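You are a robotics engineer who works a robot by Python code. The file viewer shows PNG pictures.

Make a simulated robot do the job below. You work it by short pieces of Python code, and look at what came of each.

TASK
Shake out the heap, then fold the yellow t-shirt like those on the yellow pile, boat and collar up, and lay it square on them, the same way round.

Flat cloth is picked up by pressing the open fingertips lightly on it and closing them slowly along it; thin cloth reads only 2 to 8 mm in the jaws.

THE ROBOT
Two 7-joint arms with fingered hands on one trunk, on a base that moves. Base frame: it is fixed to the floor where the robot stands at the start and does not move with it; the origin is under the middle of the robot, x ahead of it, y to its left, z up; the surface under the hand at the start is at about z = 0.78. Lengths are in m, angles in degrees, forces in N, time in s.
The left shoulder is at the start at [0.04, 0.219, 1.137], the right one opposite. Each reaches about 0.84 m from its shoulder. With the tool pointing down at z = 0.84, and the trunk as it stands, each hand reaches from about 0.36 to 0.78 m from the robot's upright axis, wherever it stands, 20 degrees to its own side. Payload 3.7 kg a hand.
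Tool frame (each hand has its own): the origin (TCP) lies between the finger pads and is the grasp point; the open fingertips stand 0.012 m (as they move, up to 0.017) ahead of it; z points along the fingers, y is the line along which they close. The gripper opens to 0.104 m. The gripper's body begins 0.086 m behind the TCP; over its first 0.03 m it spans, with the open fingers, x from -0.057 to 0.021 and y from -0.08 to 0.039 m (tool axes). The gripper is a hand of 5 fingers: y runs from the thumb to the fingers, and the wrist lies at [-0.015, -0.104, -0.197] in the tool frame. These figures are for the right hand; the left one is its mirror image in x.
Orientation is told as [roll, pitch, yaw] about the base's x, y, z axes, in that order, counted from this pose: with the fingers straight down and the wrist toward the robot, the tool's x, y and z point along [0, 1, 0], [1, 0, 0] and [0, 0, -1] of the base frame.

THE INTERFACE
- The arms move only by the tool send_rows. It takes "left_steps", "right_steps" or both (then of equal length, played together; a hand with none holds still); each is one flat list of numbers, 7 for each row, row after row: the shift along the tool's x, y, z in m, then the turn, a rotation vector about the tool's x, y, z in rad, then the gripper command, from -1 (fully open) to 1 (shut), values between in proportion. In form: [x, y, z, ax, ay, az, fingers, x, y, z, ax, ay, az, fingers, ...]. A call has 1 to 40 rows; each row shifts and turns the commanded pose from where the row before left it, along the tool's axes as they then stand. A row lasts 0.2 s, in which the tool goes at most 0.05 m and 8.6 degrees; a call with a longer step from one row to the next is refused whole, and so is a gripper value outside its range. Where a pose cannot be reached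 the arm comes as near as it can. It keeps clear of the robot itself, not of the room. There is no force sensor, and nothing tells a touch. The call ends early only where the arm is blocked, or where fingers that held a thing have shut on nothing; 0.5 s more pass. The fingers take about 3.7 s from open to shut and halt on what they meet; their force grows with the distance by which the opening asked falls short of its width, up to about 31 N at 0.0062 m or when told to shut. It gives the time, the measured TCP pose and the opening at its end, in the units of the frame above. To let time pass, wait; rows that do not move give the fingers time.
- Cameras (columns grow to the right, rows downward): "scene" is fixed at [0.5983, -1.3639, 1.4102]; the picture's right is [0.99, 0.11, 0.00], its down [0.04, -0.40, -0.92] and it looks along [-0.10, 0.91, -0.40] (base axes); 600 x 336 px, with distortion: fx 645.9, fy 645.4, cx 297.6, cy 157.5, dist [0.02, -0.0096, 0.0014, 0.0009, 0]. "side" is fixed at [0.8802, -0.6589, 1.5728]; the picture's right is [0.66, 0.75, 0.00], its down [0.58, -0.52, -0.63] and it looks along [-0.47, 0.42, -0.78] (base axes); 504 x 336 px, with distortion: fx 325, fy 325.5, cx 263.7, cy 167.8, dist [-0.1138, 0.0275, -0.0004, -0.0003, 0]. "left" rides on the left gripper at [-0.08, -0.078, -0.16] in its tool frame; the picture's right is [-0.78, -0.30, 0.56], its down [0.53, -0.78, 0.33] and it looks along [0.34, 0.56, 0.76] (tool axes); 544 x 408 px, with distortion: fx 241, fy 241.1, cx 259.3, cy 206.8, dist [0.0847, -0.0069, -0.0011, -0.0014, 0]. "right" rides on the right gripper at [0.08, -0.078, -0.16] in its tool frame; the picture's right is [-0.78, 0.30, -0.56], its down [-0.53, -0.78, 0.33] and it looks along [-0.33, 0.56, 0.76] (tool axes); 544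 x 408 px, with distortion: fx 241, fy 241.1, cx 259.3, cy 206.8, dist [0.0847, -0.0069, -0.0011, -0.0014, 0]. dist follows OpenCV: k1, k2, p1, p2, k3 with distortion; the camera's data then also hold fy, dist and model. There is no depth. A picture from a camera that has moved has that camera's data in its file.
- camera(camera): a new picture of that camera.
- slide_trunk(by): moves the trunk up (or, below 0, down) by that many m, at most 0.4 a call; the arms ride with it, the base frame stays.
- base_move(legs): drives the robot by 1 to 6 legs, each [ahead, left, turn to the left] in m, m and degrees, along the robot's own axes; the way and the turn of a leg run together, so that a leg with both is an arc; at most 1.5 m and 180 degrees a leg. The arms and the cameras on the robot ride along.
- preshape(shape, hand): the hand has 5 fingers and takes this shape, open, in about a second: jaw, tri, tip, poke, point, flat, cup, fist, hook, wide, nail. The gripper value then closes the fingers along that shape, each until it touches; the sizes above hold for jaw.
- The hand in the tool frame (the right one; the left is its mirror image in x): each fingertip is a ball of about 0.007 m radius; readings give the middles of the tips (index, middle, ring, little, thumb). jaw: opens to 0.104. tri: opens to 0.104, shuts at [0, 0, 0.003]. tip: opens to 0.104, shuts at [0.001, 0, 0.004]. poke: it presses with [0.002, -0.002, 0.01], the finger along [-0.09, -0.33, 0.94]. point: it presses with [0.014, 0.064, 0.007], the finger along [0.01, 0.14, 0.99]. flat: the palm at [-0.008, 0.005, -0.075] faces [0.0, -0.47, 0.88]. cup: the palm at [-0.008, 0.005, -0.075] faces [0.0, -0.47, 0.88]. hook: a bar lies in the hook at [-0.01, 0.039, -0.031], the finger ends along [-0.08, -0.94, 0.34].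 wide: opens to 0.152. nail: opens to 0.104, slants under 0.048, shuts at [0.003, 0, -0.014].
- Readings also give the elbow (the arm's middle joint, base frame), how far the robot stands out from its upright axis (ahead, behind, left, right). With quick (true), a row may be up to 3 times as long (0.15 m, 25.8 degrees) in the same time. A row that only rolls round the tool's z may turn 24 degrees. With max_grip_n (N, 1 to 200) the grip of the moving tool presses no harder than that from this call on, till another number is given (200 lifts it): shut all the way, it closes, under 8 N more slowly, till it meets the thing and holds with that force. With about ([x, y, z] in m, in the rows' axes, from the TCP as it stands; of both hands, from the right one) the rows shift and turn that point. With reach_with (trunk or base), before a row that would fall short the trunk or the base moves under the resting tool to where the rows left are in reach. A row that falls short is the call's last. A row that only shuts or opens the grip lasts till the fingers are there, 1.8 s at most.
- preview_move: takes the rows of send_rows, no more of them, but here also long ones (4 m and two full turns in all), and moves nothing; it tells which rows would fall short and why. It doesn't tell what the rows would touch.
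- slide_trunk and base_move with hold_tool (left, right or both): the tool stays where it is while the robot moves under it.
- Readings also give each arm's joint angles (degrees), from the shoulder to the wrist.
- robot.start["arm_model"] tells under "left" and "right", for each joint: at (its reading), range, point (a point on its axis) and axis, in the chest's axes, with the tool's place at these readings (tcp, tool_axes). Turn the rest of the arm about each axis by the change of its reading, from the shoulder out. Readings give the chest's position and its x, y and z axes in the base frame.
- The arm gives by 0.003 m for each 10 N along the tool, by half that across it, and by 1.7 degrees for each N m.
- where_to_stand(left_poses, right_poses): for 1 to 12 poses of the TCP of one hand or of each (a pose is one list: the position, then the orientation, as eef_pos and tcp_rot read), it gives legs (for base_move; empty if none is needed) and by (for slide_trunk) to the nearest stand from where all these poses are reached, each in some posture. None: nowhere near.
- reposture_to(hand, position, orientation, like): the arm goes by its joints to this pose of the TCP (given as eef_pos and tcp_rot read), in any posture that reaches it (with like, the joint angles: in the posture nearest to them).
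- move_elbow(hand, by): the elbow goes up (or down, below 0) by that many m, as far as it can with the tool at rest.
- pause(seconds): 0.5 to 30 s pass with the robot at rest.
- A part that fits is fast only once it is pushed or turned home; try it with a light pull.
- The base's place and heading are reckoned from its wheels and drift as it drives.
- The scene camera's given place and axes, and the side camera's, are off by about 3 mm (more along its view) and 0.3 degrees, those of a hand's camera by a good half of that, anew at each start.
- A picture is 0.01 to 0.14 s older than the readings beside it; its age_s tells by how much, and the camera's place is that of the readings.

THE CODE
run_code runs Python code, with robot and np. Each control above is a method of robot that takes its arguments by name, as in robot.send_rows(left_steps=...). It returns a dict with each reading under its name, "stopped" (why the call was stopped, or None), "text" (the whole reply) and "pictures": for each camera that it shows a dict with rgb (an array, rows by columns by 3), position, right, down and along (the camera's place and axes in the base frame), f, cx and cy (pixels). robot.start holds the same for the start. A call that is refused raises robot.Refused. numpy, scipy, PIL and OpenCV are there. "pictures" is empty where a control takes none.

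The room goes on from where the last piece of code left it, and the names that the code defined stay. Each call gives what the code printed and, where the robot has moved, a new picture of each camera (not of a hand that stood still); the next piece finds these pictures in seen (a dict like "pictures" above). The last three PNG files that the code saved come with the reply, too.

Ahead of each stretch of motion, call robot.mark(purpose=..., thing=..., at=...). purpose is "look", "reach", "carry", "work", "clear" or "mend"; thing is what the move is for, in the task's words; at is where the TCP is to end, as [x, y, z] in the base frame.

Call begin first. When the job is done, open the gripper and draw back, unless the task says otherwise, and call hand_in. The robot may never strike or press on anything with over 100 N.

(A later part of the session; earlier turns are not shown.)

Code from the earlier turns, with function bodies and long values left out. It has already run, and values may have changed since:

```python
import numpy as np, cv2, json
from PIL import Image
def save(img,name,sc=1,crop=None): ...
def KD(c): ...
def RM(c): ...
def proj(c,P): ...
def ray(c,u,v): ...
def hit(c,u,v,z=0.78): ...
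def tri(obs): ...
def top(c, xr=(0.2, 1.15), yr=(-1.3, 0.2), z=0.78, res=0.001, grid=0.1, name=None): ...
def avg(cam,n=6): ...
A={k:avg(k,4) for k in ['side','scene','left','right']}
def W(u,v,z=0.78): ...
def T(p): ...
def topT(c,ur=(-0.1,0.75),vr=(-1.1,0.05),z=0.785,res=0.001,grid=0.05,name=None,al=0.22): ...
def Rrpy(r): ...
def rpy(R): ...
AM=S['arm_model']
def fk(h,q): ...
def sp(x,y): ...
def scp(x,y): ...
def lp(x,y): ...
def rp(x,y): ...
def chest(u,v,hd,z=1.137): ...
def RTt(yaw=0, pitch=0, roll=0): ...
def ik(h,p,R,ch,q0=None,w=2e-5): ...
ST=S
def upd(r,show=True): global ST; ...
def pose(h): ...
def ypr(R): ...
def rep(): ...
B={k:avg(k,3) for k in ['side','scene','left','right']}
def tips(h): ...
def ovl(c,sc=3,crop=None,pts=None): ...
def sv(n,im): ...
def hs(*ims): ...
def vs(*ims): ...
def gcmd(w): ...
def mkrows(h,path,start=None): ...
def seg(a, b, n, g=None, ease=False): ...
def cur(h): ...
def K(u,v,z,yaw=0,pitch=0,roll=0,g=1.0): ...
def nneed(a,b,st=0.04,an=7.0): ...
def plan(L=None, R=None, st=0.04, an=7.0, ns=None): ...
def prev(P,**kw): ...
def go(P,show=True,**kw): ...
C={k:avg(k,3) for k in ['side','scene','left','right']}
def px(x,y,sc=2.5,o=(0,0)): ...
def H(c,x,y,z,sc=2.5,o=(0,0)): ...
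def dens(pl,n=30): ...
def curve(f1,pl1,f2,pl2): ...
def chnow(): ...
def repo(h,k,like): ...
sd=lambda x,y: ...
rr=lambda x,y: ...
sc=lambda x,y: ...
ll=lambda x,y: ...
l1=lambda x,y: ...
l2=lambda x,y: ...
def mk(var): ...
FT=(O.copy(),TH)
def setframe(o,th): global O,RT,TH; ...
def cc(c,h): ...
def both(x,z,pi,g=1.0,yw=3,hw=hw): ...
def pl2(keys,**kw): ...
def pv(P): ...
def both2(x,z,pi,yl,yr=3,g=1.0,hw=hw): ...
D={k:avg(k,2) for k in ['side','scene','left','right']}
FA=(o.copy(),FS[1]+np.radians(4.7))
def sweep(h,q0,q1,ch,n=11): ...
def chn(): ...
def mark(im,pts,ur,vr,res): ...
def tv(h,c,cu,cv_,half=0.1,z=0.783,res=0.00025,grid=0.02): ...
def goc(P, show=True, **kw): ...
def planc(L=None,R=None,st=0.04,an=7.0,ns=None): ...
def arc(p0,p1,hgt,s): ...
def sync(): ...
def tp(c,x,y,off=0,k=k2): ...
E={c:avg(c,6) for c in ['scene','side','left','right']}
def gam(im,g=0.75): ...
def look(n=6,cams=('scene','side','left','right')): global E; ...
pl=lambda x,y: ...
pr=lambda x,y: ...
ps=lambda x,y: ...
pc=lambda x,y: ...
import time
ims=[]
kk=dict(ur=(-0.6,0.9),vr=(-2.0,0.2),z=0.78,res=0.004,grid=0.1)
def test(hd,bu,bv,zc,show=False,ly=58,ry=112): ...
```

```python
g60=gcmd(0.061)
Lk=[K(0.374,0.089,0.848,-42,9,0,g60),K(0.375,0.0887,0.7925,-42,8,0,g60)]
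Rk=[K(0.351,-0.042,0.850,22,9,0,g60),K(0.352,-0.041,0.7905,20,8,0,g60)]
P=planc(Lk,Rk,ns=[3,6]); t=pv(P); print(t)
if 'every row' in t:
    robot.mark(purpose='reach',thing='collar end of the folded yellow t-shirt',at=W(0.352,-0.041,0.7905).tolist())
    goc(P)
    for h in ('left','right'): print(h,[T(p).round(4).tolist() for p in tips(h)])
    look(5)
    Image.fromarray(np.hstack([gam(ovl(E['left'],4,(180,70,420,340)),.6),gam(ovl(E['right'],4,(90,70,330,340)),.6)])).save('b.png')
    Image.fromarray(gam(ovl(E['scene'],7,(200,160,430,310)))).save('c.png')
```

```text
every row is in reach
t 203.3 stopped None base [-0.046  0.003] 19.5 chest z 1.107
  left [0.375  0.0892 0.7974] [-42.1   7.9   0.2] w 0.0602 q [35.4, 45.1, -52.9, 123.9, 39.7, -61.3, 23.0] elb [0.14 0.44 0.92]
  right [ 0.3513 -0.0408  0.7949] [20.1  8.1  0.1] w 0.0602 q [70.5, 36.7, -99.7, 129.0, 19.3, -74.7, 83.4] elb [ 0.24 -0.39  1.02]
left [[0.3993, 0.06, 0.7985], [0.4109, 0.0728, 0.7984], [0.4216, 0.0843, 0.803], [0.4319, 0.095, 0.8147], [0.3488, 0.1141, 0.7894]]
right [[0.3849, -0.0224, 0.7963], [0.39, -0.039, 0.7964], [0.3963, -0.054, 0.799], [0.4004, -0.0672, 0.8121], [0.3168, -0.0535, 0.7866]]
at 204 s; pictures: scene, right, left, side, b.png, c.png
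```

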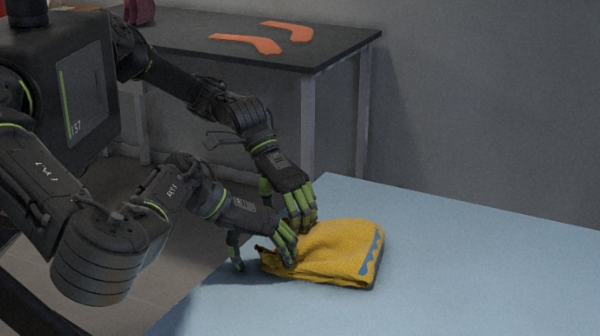

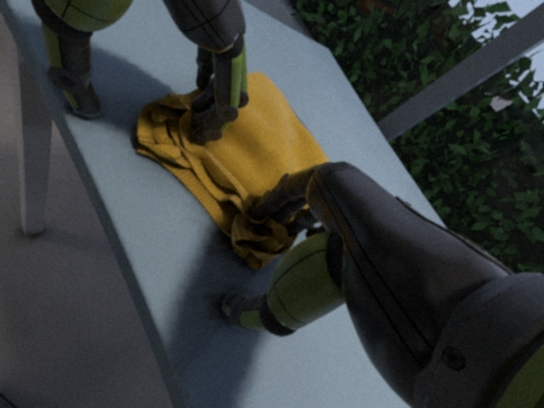

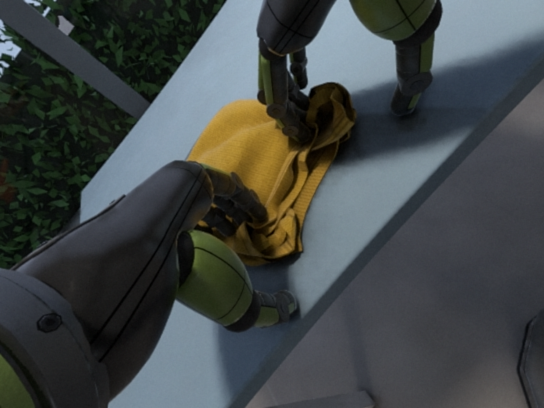

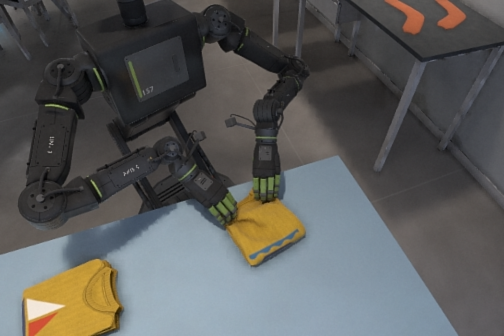

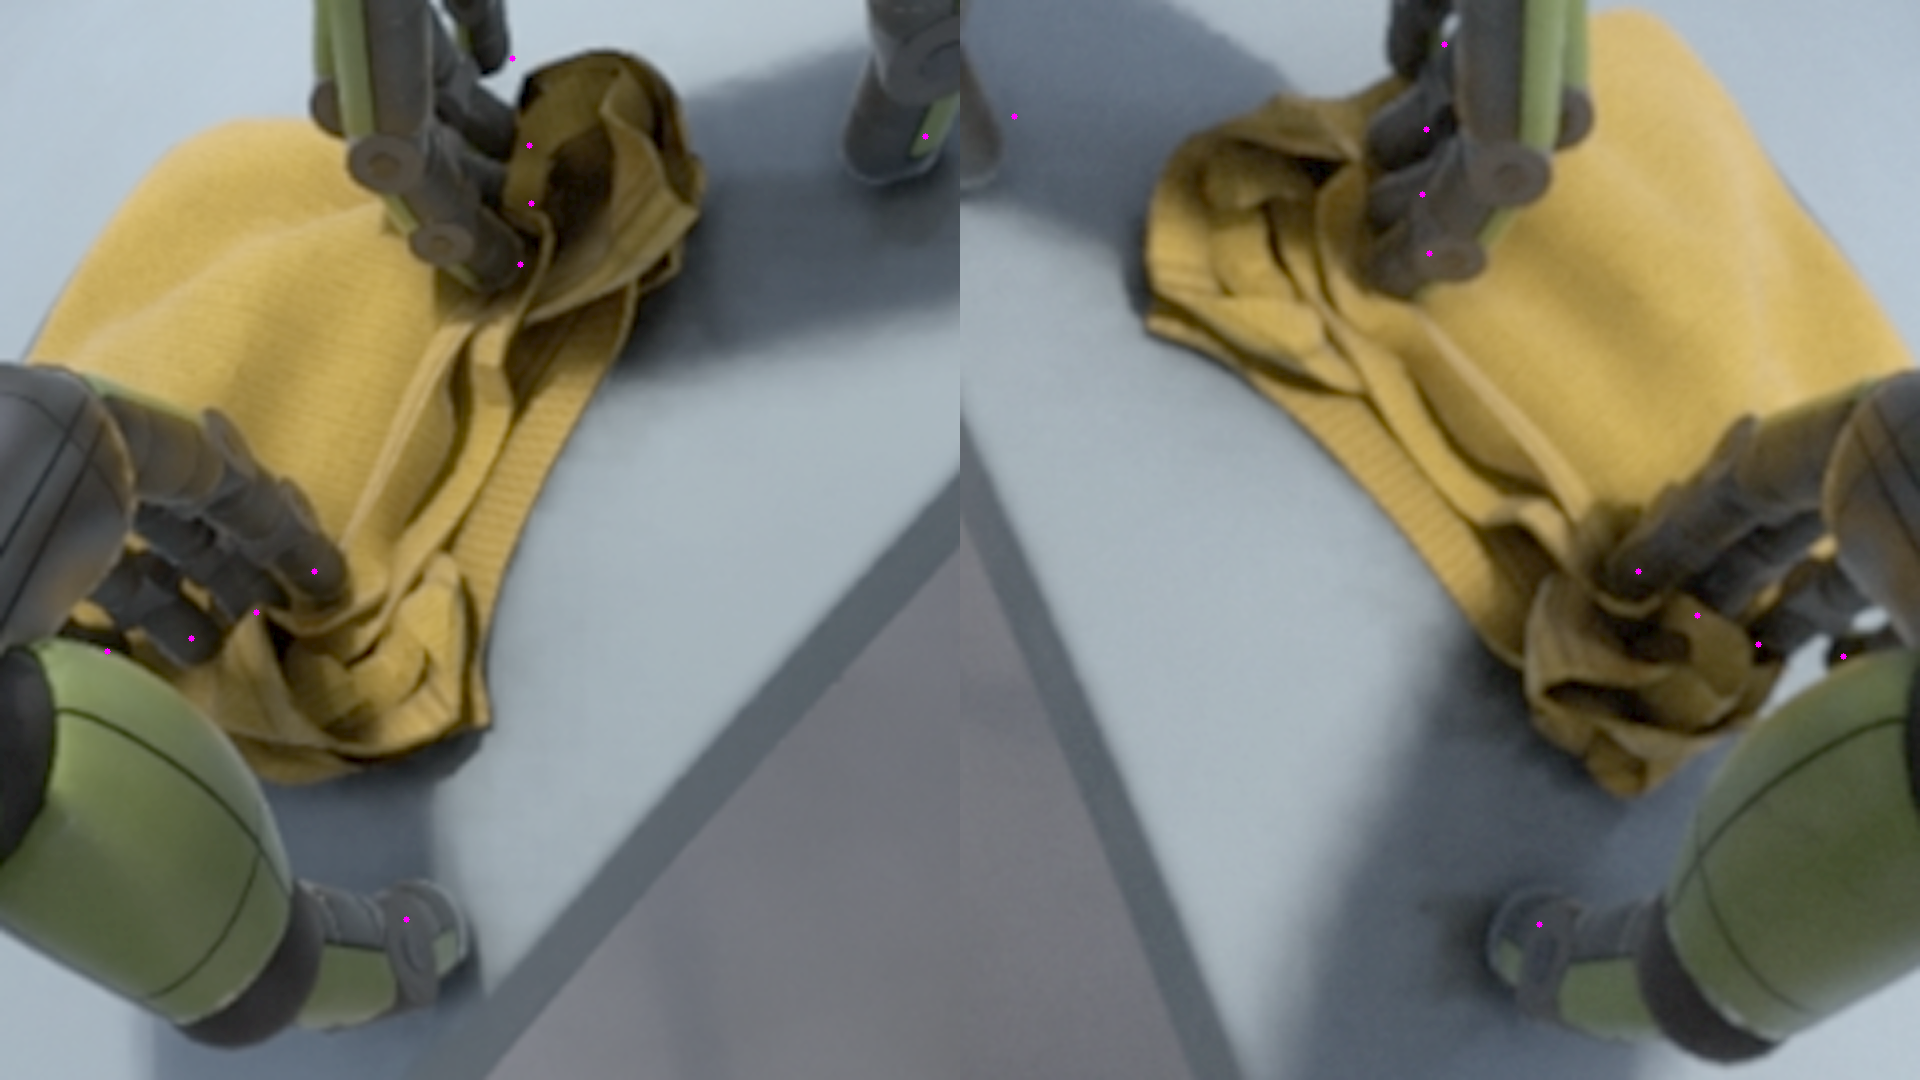

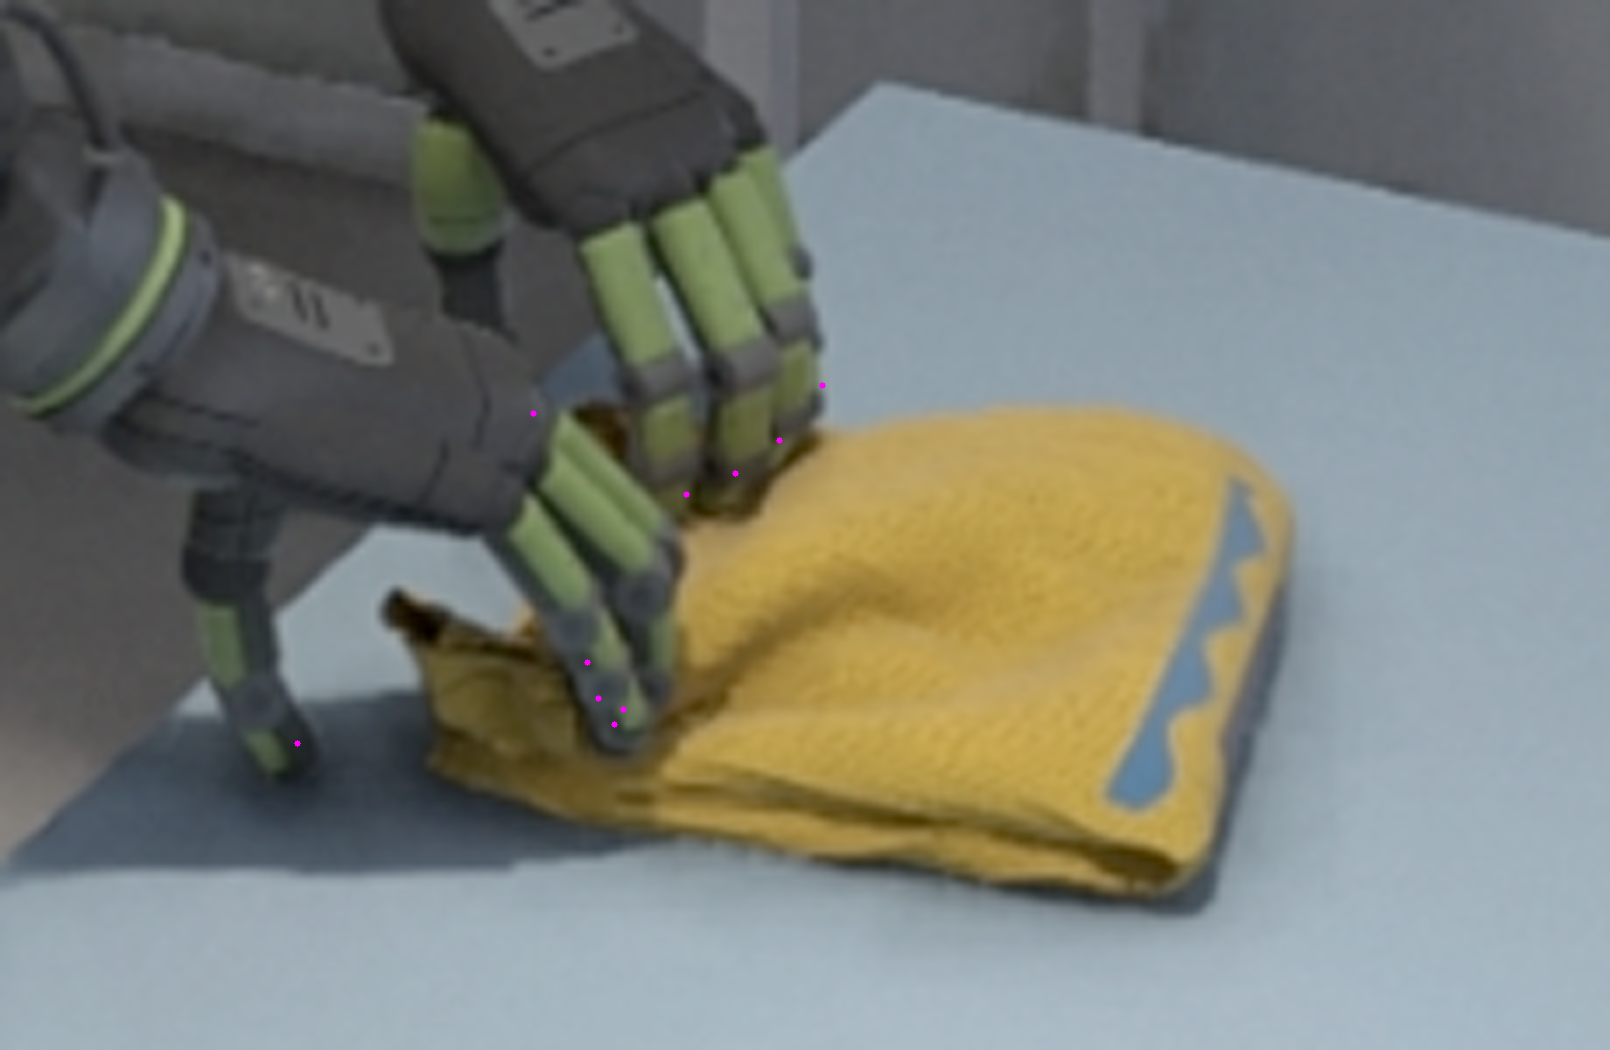

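```python
Lk=[];Rk=[]
for i in range(1,14):
    s=i/13; w=0.061*(1-s); pit=min(22,np.degrees(np.arcsin(0.0105/max(w+0.014+0.004,0.02)))); sh=0.016*s
    g=gcmd(w) if i<13 else 1.0
    Lk.append(K(0.375+sh*0.743,0.0887-sh*0.669,0.7932,-42,pit,0,g))
    Rk.append(K(0.352+sh*0.94,-0.041+sh*0.342,0.791,20,pit,0,g))
Lk+=Lk[-1:]*2;Rk+=Rk[-1:]*2
P=planc(Lk,Rk,ns=[1]*15); t=pv(P); print(t)
if 'every row' in t:
    robot.mark(purpose='reach',thing='collar end of the folded yellow t-shirt',at=W(0.367,-0.0355,0.791).tolist())
    r=goc(P)
    for h in ('left','right'): print(h,ST[h+'_fingertips'])
    if not r['stopped']:
        robot.mark(purpose='carry',thing='folded yellow t-shirt',at=W(0.38,-0.04,0.845).tolist())
        goc(planc([K(0.398,0.081,0.847,-41,18,0,1.0)],[K(0.378,-0.040,0.845,21,18,0,1.0)],ns=[5]))
    look(5)
    Image.fromarray(np.hstack([gam(ovl(E['left'],4,(180,70,420,340)),.6),gam(ovl(E['right'],4,(90,70,330,340)),.6)])).save('b.png')
    Image.fromarray(gam(ovl(E['scene'],7,(200,160,430,310)))).save('c.png')
```

```text
every row is in reach
t 207.0 stopped None base [-0.046  0.003] 19.5 chest z 1.1057
  left [0.3867 0.0779 0.7944] [-42.4  22.1   0.3] w 0.0115 q [25.2, 47.1, -49.6, 123.9, 28.8, -42.7, 24.0] elb [0.1  0.44 0.91]
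  right [ 0.3669 -0.0351  0.7932] [20.3 22.4  0.1] w 0.007 q [64.5, 38.2, -103.2, 129.4, -4.7, -73.2, 89.9] elb [ 0.22 -0.4   0.99]
left [[-0.0007, 0.0143, 0.0039], [0.0112, 0.0127, 0.0033], [0.0277, 0.0096, 0.0009], [0.0419, 0.01, -0.0124], [-0.0019, -0.0004, -0.0013]]
right [[0.0151, 0.0093, 0.0026], [-0.0113, 0.0125, 0.0043], [-0.0278, 0.0078, 0.0003], [-0.0428, 0.0084, -0.0124], [0.0023, 0.0017, -0.0015]]
t 208.5 stopped None base [-0.046  0.003] 19.5 chest z 1.1055
  left [0.3983 0.0808 0.8469] [-41.1  17.9   0.1] w 0.0109 q [35.6, 46.2, -48.3, 126.7, 38.4, -56.2, 25.0] elb [0.14 0.44 0.93]
  right [ 0.3774 -0.0397  0.8455] [20.9 18.2 -0. ] w 0.0035 q [73.6, 39.4, -97.7, 132.7, 13.3, -74.1, 84.2] elb [ 0.24 -0.4   1.03]
at 209 s; pictures: scene, right, left, side, b.png, c.png
```

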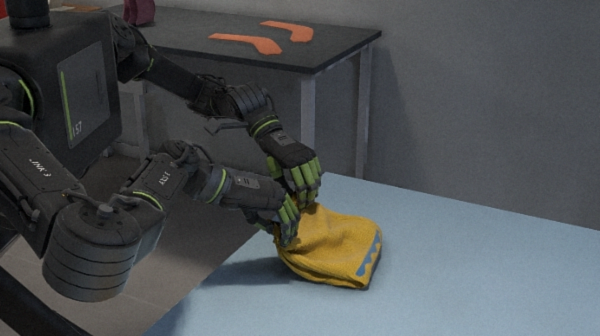

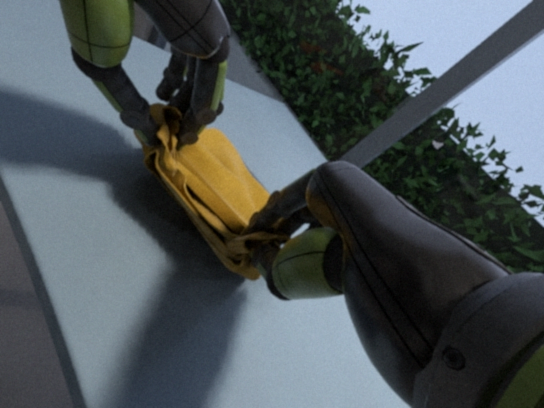

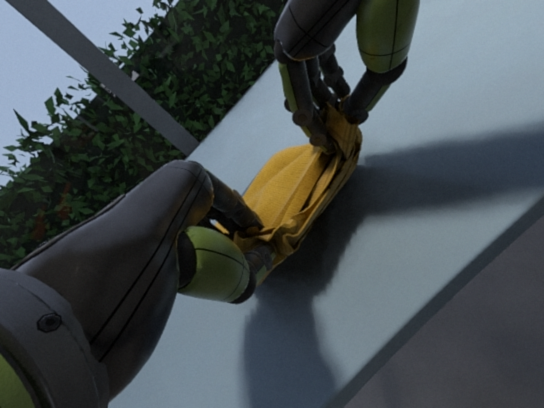

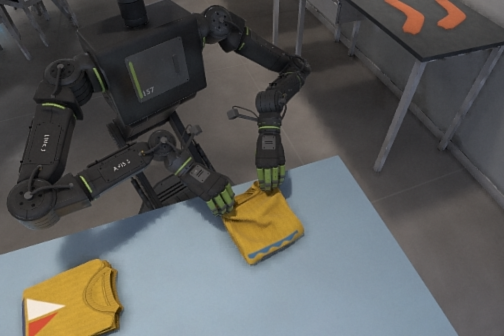

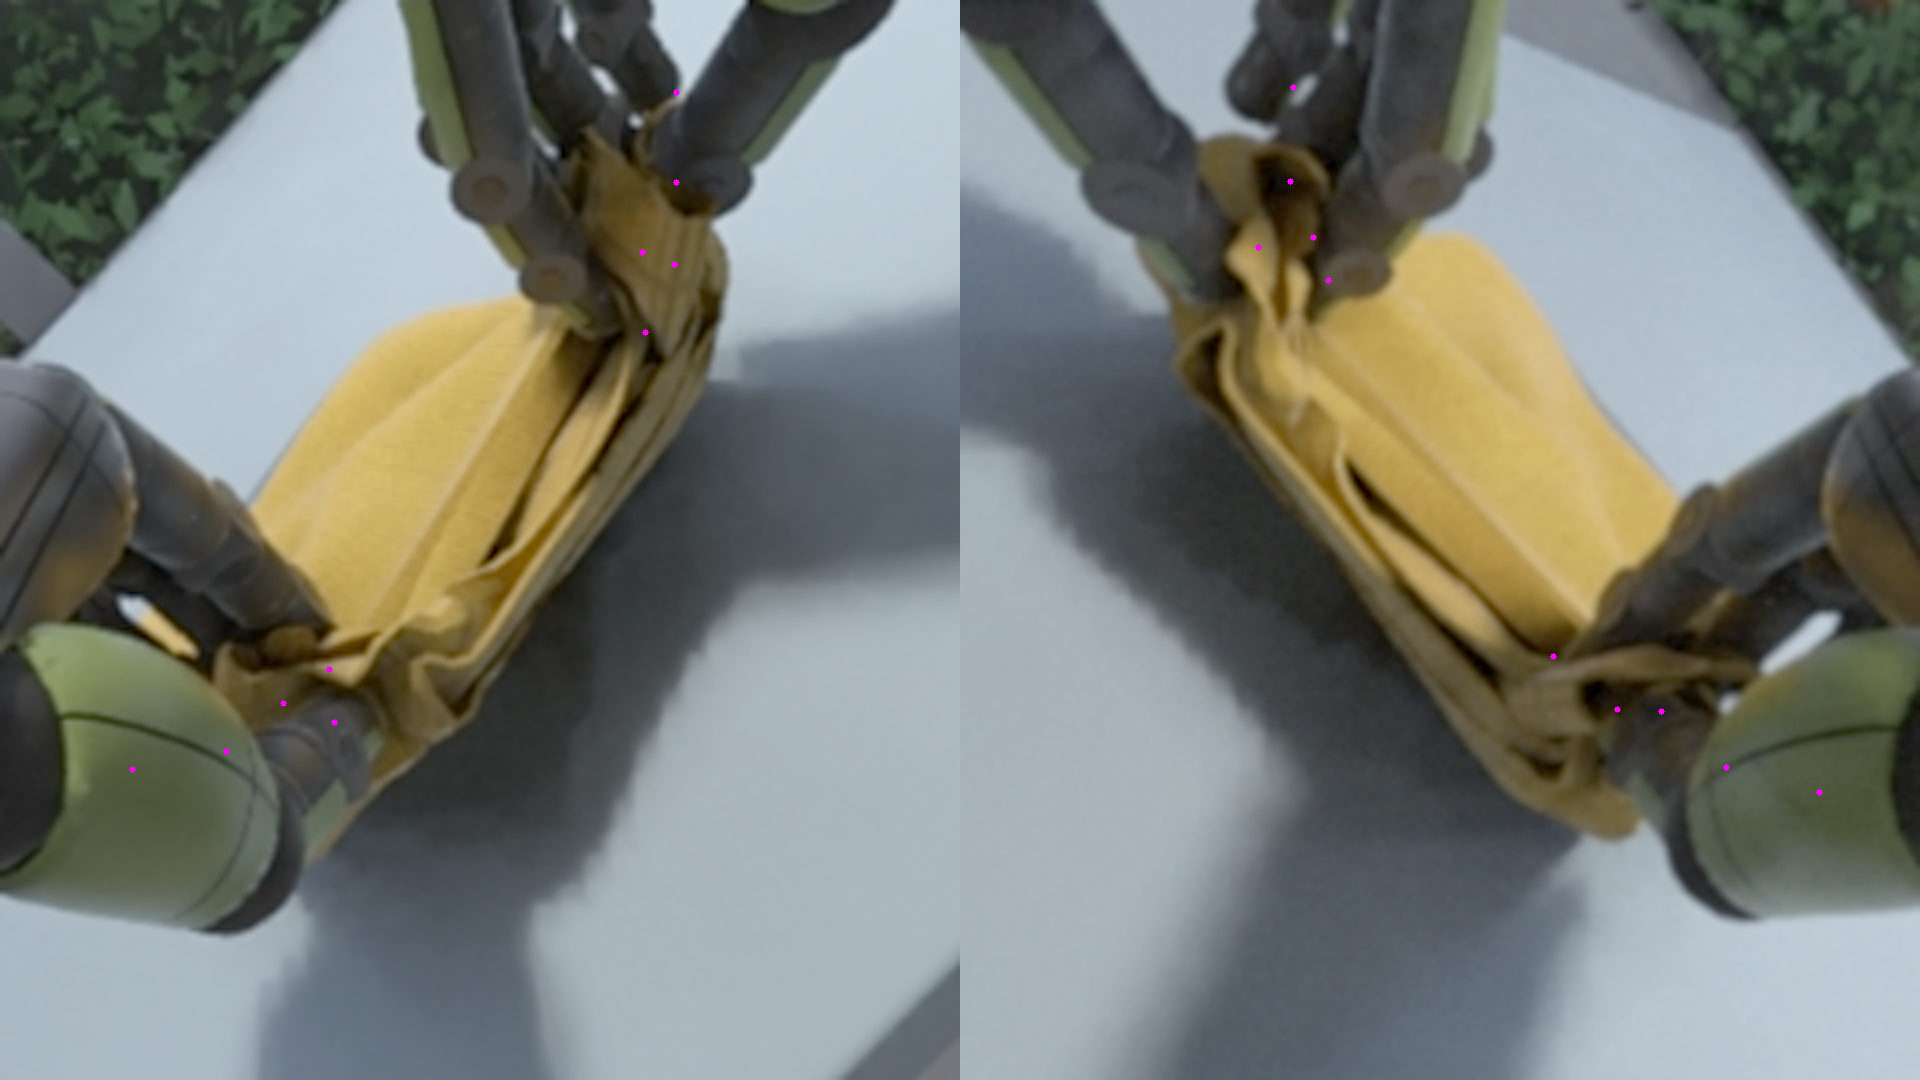

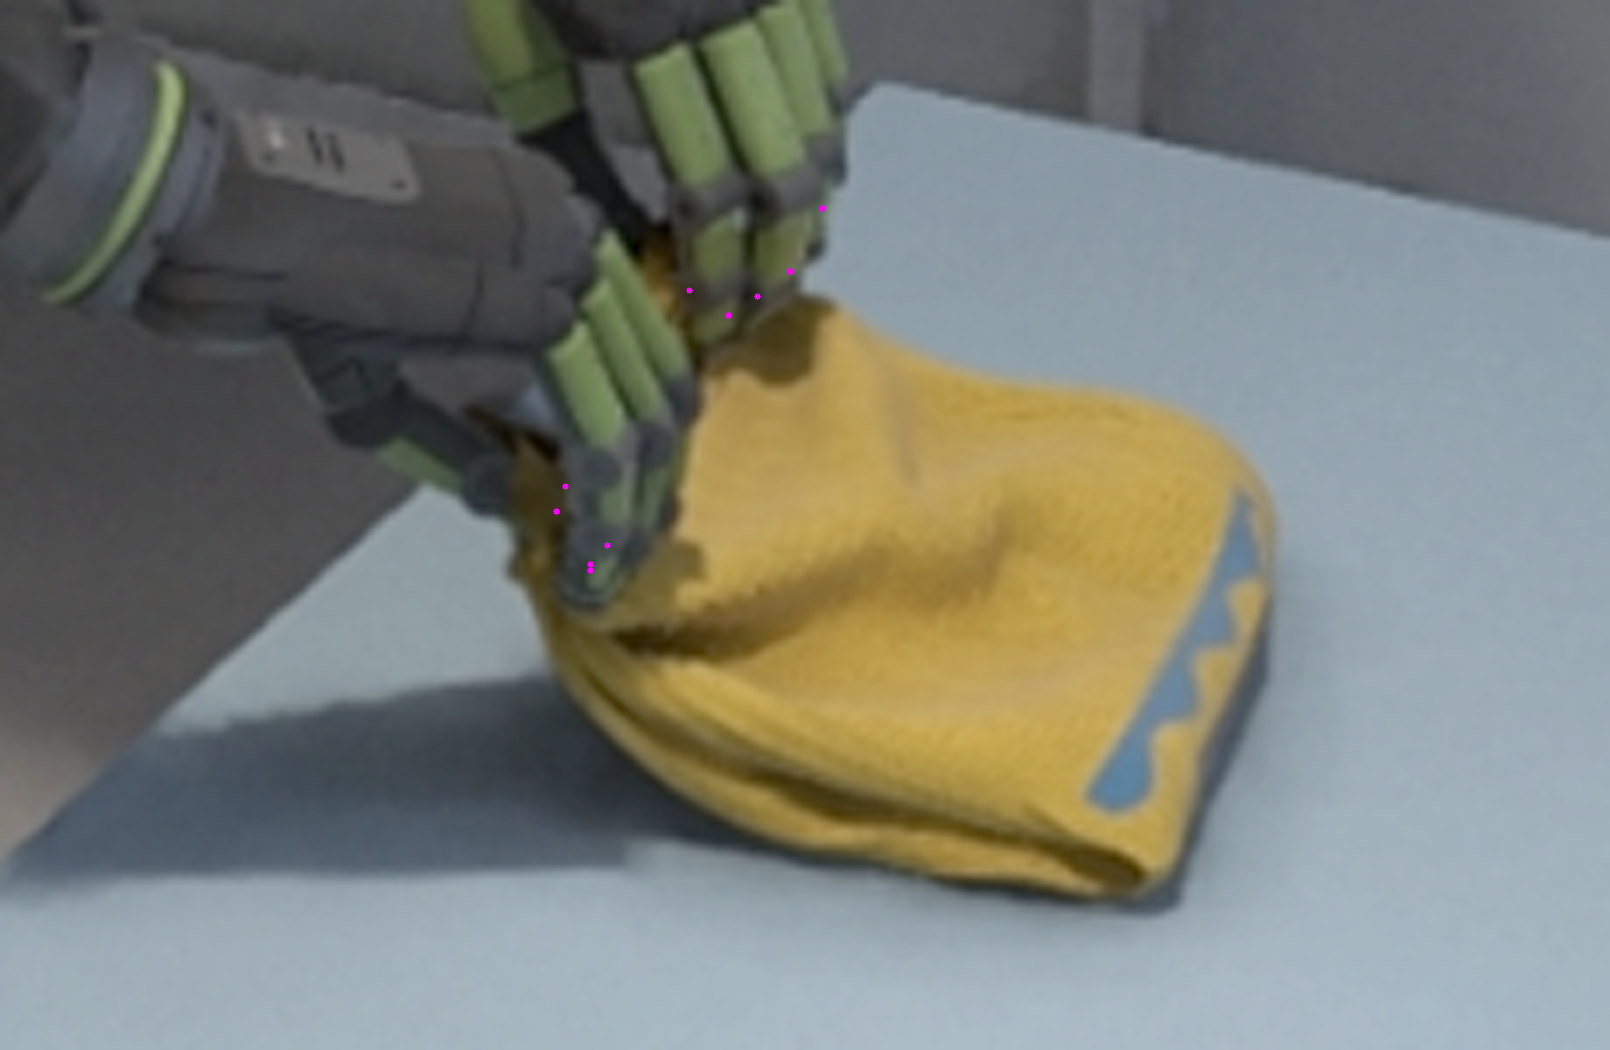

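```python
Lk=[K(0.430,0.080,0.915,-40,14,0,1.0),K(0.470,0.078,0.975,-39,10,0,1.0),K(0.490,0.076,1.03,-38,10,0,1.0)]
Rk=[K(0.410,-0.043,0.913,22,14,0,1.0),K(0.450,-0.046,0.973,23,10,0,1.0),K(0.470,-0.048,1.028,24,10,0,1.0)]
P=planc(Lk,Rk,ns=[4,4,3]); t=pv(P); print(t)
if 'every row' in t:
    robot.mark(purpose='carry',thing='folded yellow t-shirt',at=W(0.47,-0.048,1.028).tolist())
    goc(P)
    look(3)
    Image.fromarray(np.hstack([gam(ovl(E['left'],4,(180,70,420,340)),.6),gam(ovl(E['right'],4,(90,70,330,340)),.6)])).save('b.png')
    Image.fromarray(gam(ovl(E['scene'],5,(220,50,450,290)))).save('c.png')
    Image.fromarray(gam(ovl(E['side'],8,(190,110,360,280)))).save('a.png')
```

```text
every row is in reach
t 211.7 stopped None base [-0.046  0.003] 19.5 chest z 1.1059
  left [0.4911 0.0755 1.0297] [-37.8   9.8  -0.2] w 0.0086 q [71.8, 30.9, -44.8, 103.0, 62.2, -83.6, 19.9] elb [0.26 0.37 1.03]
  right [ 0.4695 -0.0478  1.0284] [24.2  9.8  0.2] w 0.0032 q [100.5, 36.6, -83.7, 109.8, 65.5, -68.9, 54.3] elb [ 0.25 -0.39  1.16]
at 212 s; pictures: scene, right, left, side, b.png, c.png, a.png
```

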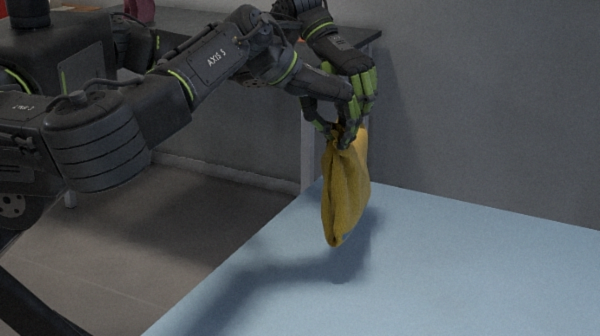

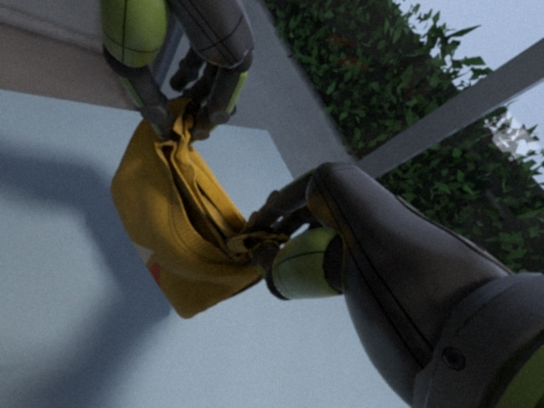

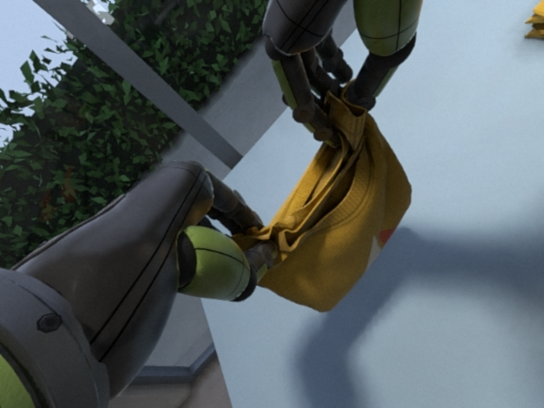

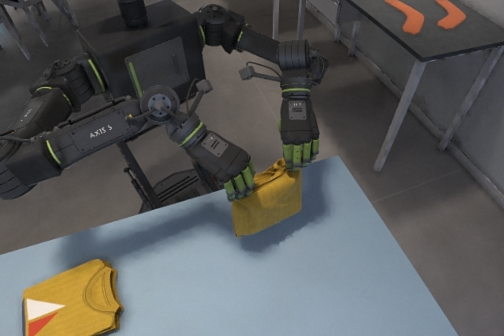

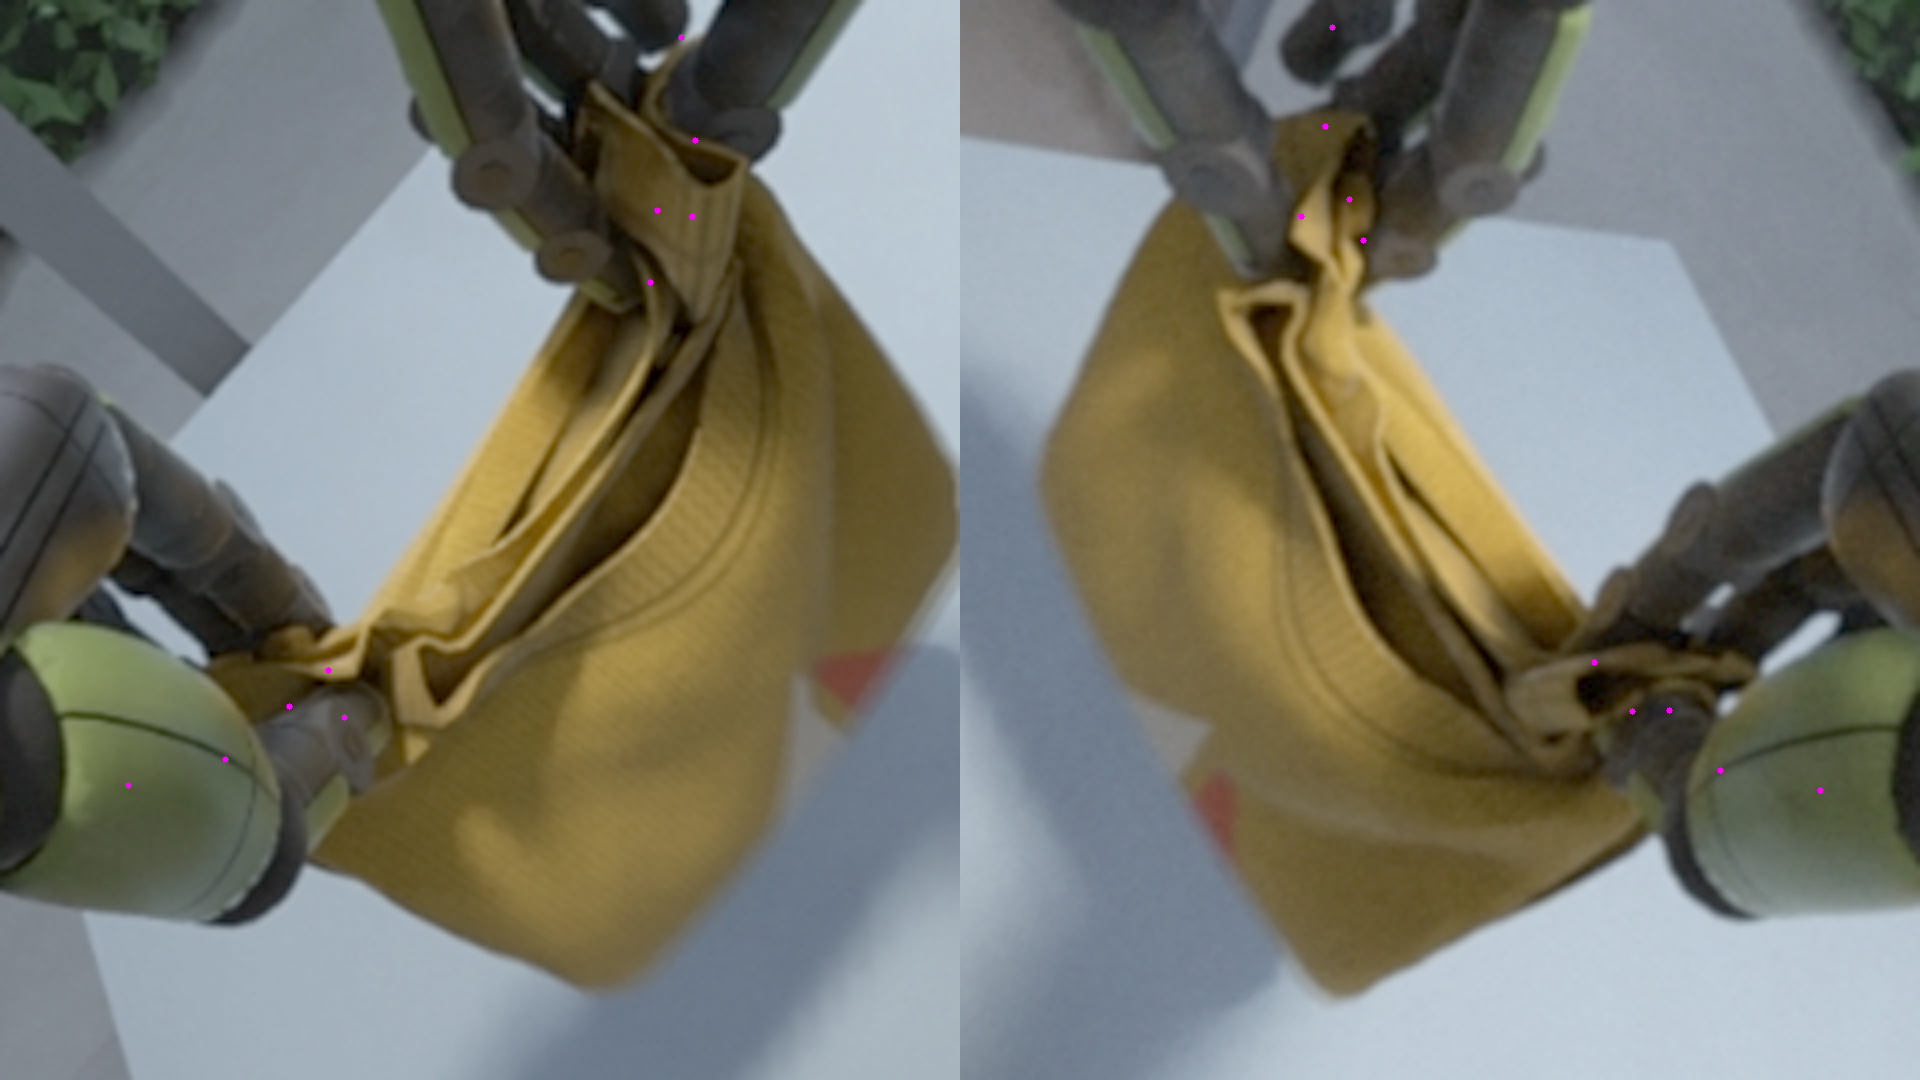

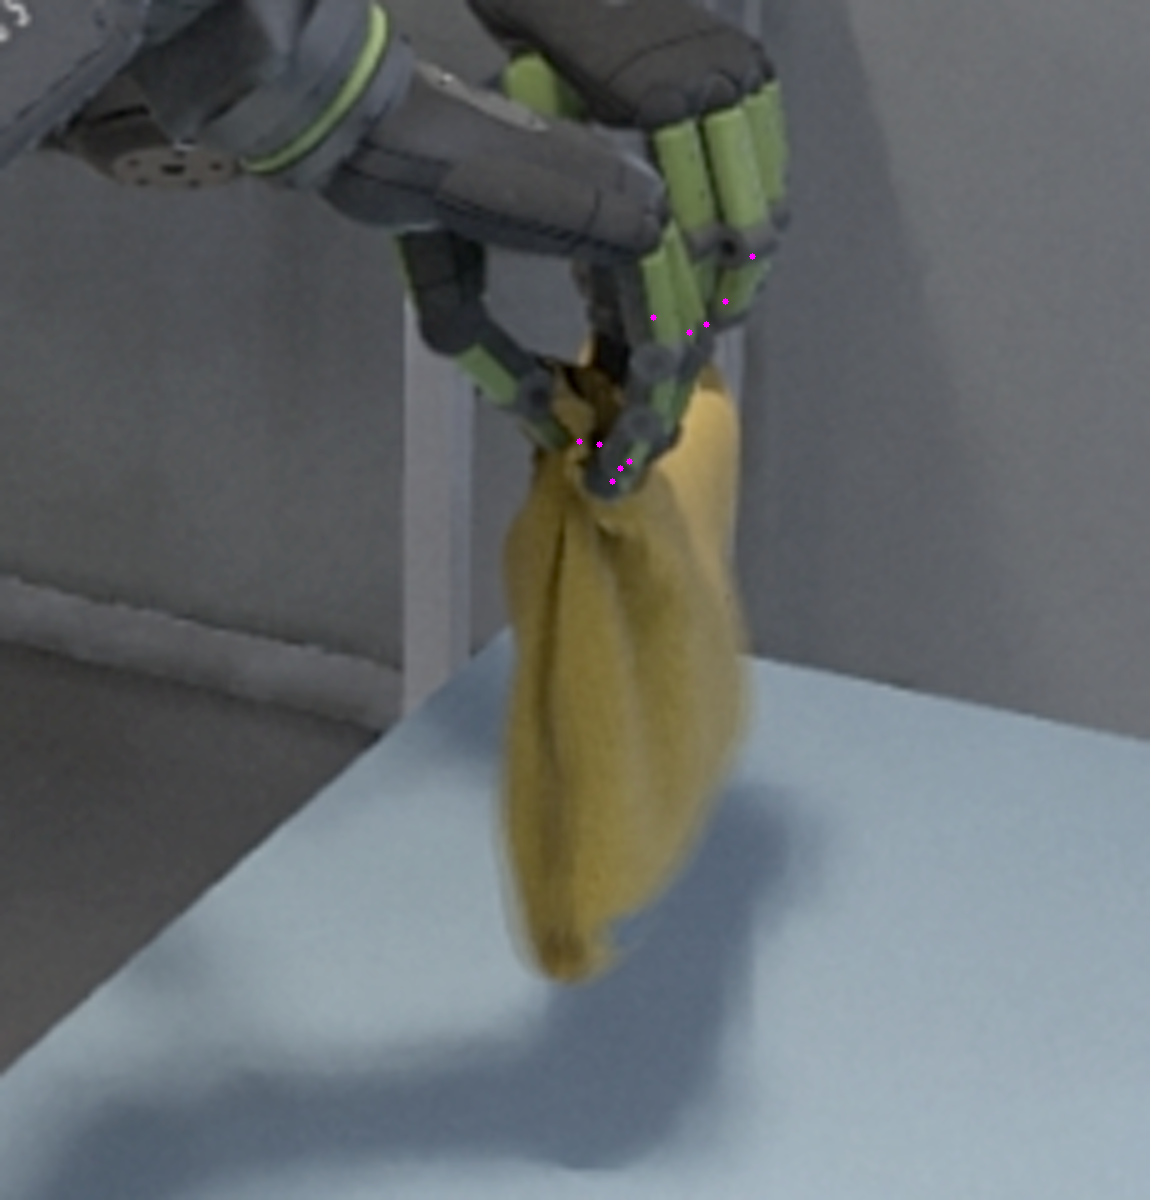

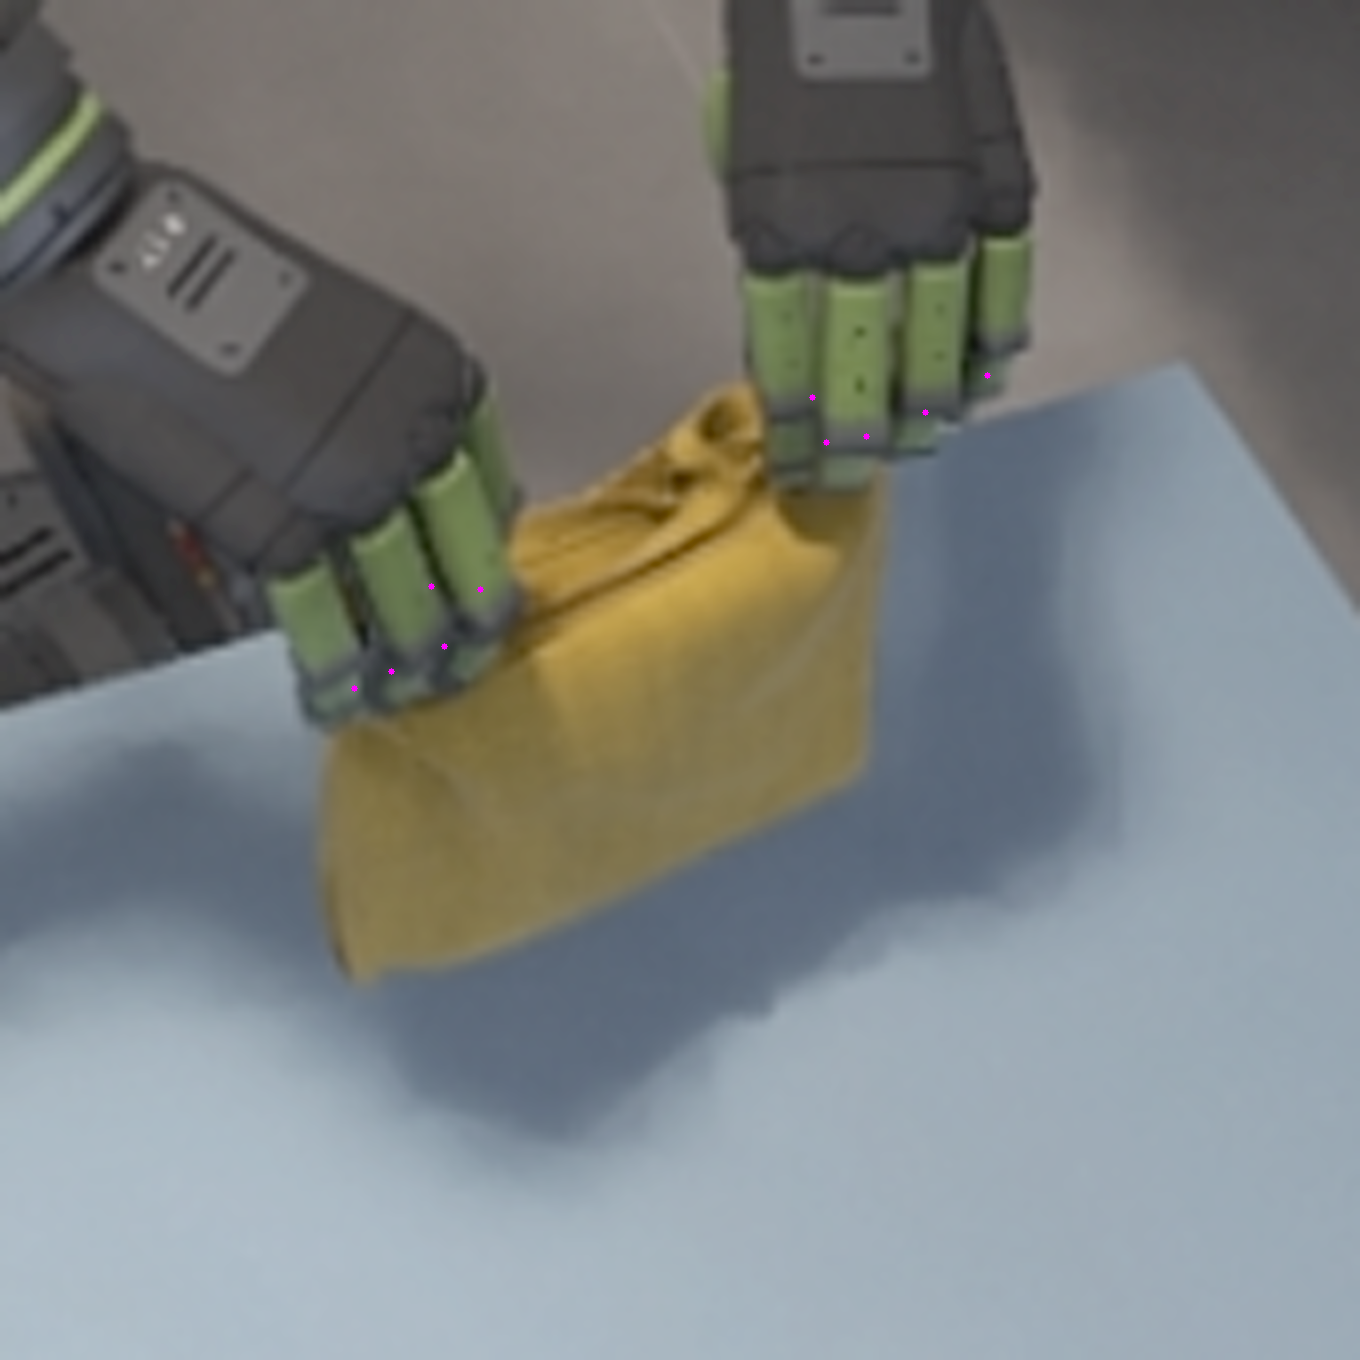

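```python
look(3)
cl,cr=cc(E['left'],'left'),cc(E['right'],'right')
Image.fromarray(np.hstack([gam(ovl(E['left'],4,(180,70,420,340)),.6),gam(ovl(E['right'],4,(90,70,330,340)),.6)])).save('b.png')
pl=lambda x,y:(cl,*px(x,y,4,(180,70))); pr=lambda x,y:(cr,*px(x-960,y,4,(90,70))); ps=lambda x,y:(E['side'],*px(x,y,8,(190,110))); pc=lambda x,y:(E['scene'],*px(x,y,5,(220,50)))
for n,o in dict(botR=[ps(360,975),pc(570,975),pr(1335,995)],botL=[ps(865,770),pl(600,990),pr(1040,470)]).items():
    p,e=tri(o); print(n,T(p).round(3),e)
setframe(*FT)
for hd,bu,bv,zc in ((40,-0.25,-1.04,1.107),(40,-0.25,-1.04,1.16),(35,-0.24,-1.02,1.107),(35,-0.24,-1.02,1.16),(45,-0.26,-1.06,1.13)):
    print(hd,bu,bv,zc); print(test(hd,bu,bv,zc,True))
setframe(*FA)
```

```text
botR [ 0.472 -0.083  0.86 ] [0.0025, 0.0043, 0.0023]
botL [0.507 0.099 0.844] [0.0049, 0.0079, 0.0109]
40 -0.25 -1.04 1.107
    ('l', 0.0, [80, -16, -74, 106, 23, -112, 89], [0.33, 0.11, -0.05])
    ('l', 0.0, [69, -2, -72, 107, 24, -111, 94], [0.34, 0.19, -0.1])
    ('l', 0.0, [59, 12, -71, 104, 23, -98, 97], [0.31, 0.27, -0.16])
    ('r', 0.0, [77, 57, -53, 79, 120, -90, -44], [0.22, -0.48, -0.03])
    ('r', 0.0, [75, 42, -60, 71, 110, -81, -43], [0.28, -0.42, -0.05])
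    ('r', 0.0, [73, 23, -67, 49, 102, -75, -50], [0.33, -0.32, -0.08])
(np.float64(2.2343023040024996e-05), np.float64(3.0001059676749406))
40 -0.25 -1.04 1.16
    ('l', 0.0, [64, -16, -75, 107, 7, -111, 81], [0.31, 0.11, -0.13])
    ('l', 0.0, [55, -3, -69, 107, 9, -109, 86], [0.3, 0.19, -0.17])
    ('l', 0.0, [46, 10, -65, 101, 10, -94, 89], [0.27, 0.26, -0.21])
    ('r', 0.0, [71, 59, -55, 81, 120, -84, -49], [0.21, -0.48, -0.05])
    ('r', 0.0, [70, 43, -62, 71, 109, -76, -48], [0.27, -0.42, -0.07])
    ('r', 0.0, [70, 20, -68, 43, 103, -71, -56], [0.33, -0.31, -0.1])
(np.float64(2.352502646795358e-05), np.float64(3.9434987783118345))
35 -0.24 -1.02 1.107
    ('l', 0.0, [91, -13, -80, 109, 36, -112, 105], [0.34, 0.13, 0.01])
    ('l', 0.0, [81, 3, -81, 112, 37, -111, 111], [0.35, 0.22, -0.05])
    ('l', 0.0, [70, 19, -84, 111, 32, -97, 114], [0.33, 0.31, -0.1])
    ('r', 0.0, [77, 52, -52, 78, 119, -91, -44], [0.24, -0.46, -0.03])
    ('r', 0.0, [75, 38, -59, 71, 108, -83, -43], [0.29, -0.4, -0.06])
    ('r', 0.0, [73, 19, -66, 50, 101, -76, -50], [0.33, -0.3, -0.08])
(np.float64(2.8293133448547512e-05), np.float64(3.000894295378643))
35 -0.24 -1.02 1.16
    ('l', 0.0, [82, -13, -85, 110, 26, -112, 104], [0.34, 0.13, -0.04])
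    ('l', 0.0, [72, 3, -84, 112, 27, -109, 109], [0.34, 0.22, -0.1])
    ('l', 0.0, [62, 19, -85, 108, 24, -93, 113], [0.31, 0.31, -0.14])
    ('r', 0.0, [71, 54, -54, 80, 118, -86, -49], [0.23, -0.46, -0.05])
    ('r', 0.0, [70, 38, -61, 71, 108, -78, -48], [0.29, -0.4, -0.08])
    ('r', 0.0, [69, 16, -68, 44, 101, -72, -56], [0.33, -0.29, -0.1])
(np.float64(3.256191282970261e-05), np.float64(3.0000002472167324))
45 -0.26 -1.06 1.13
    ('l', 0.0, [69, -19, -72, 103, 12, -107, 78], [0.32, 0.1, -0.1])
    ('l', 0.0, [60, -7, -68, 102, 14, -106, 82], [0.32, 0.17, -0.15])
    ('l', 0.0, [51, 5, -64, 96, 15, -92, 85], [0.29, 0.23, -0.19])
    ('r', 0.0, [75, 64, -56, 80, 122, -85, -47], [0.19, -0.49, -0.03])
    ('r', 0.0, [74, 48, -63, 71, 112, -77, -45], [0.26, -0.44, -0.05])
    ('r', 0.0, [72, 26, -69, 46, 105, -72, -53], [0.32, -0.34, -0.08])
(np.float64(2.3092622059111946e-05), np.float64(4.136316802386933))
at 213 s; pictures: b.png
```

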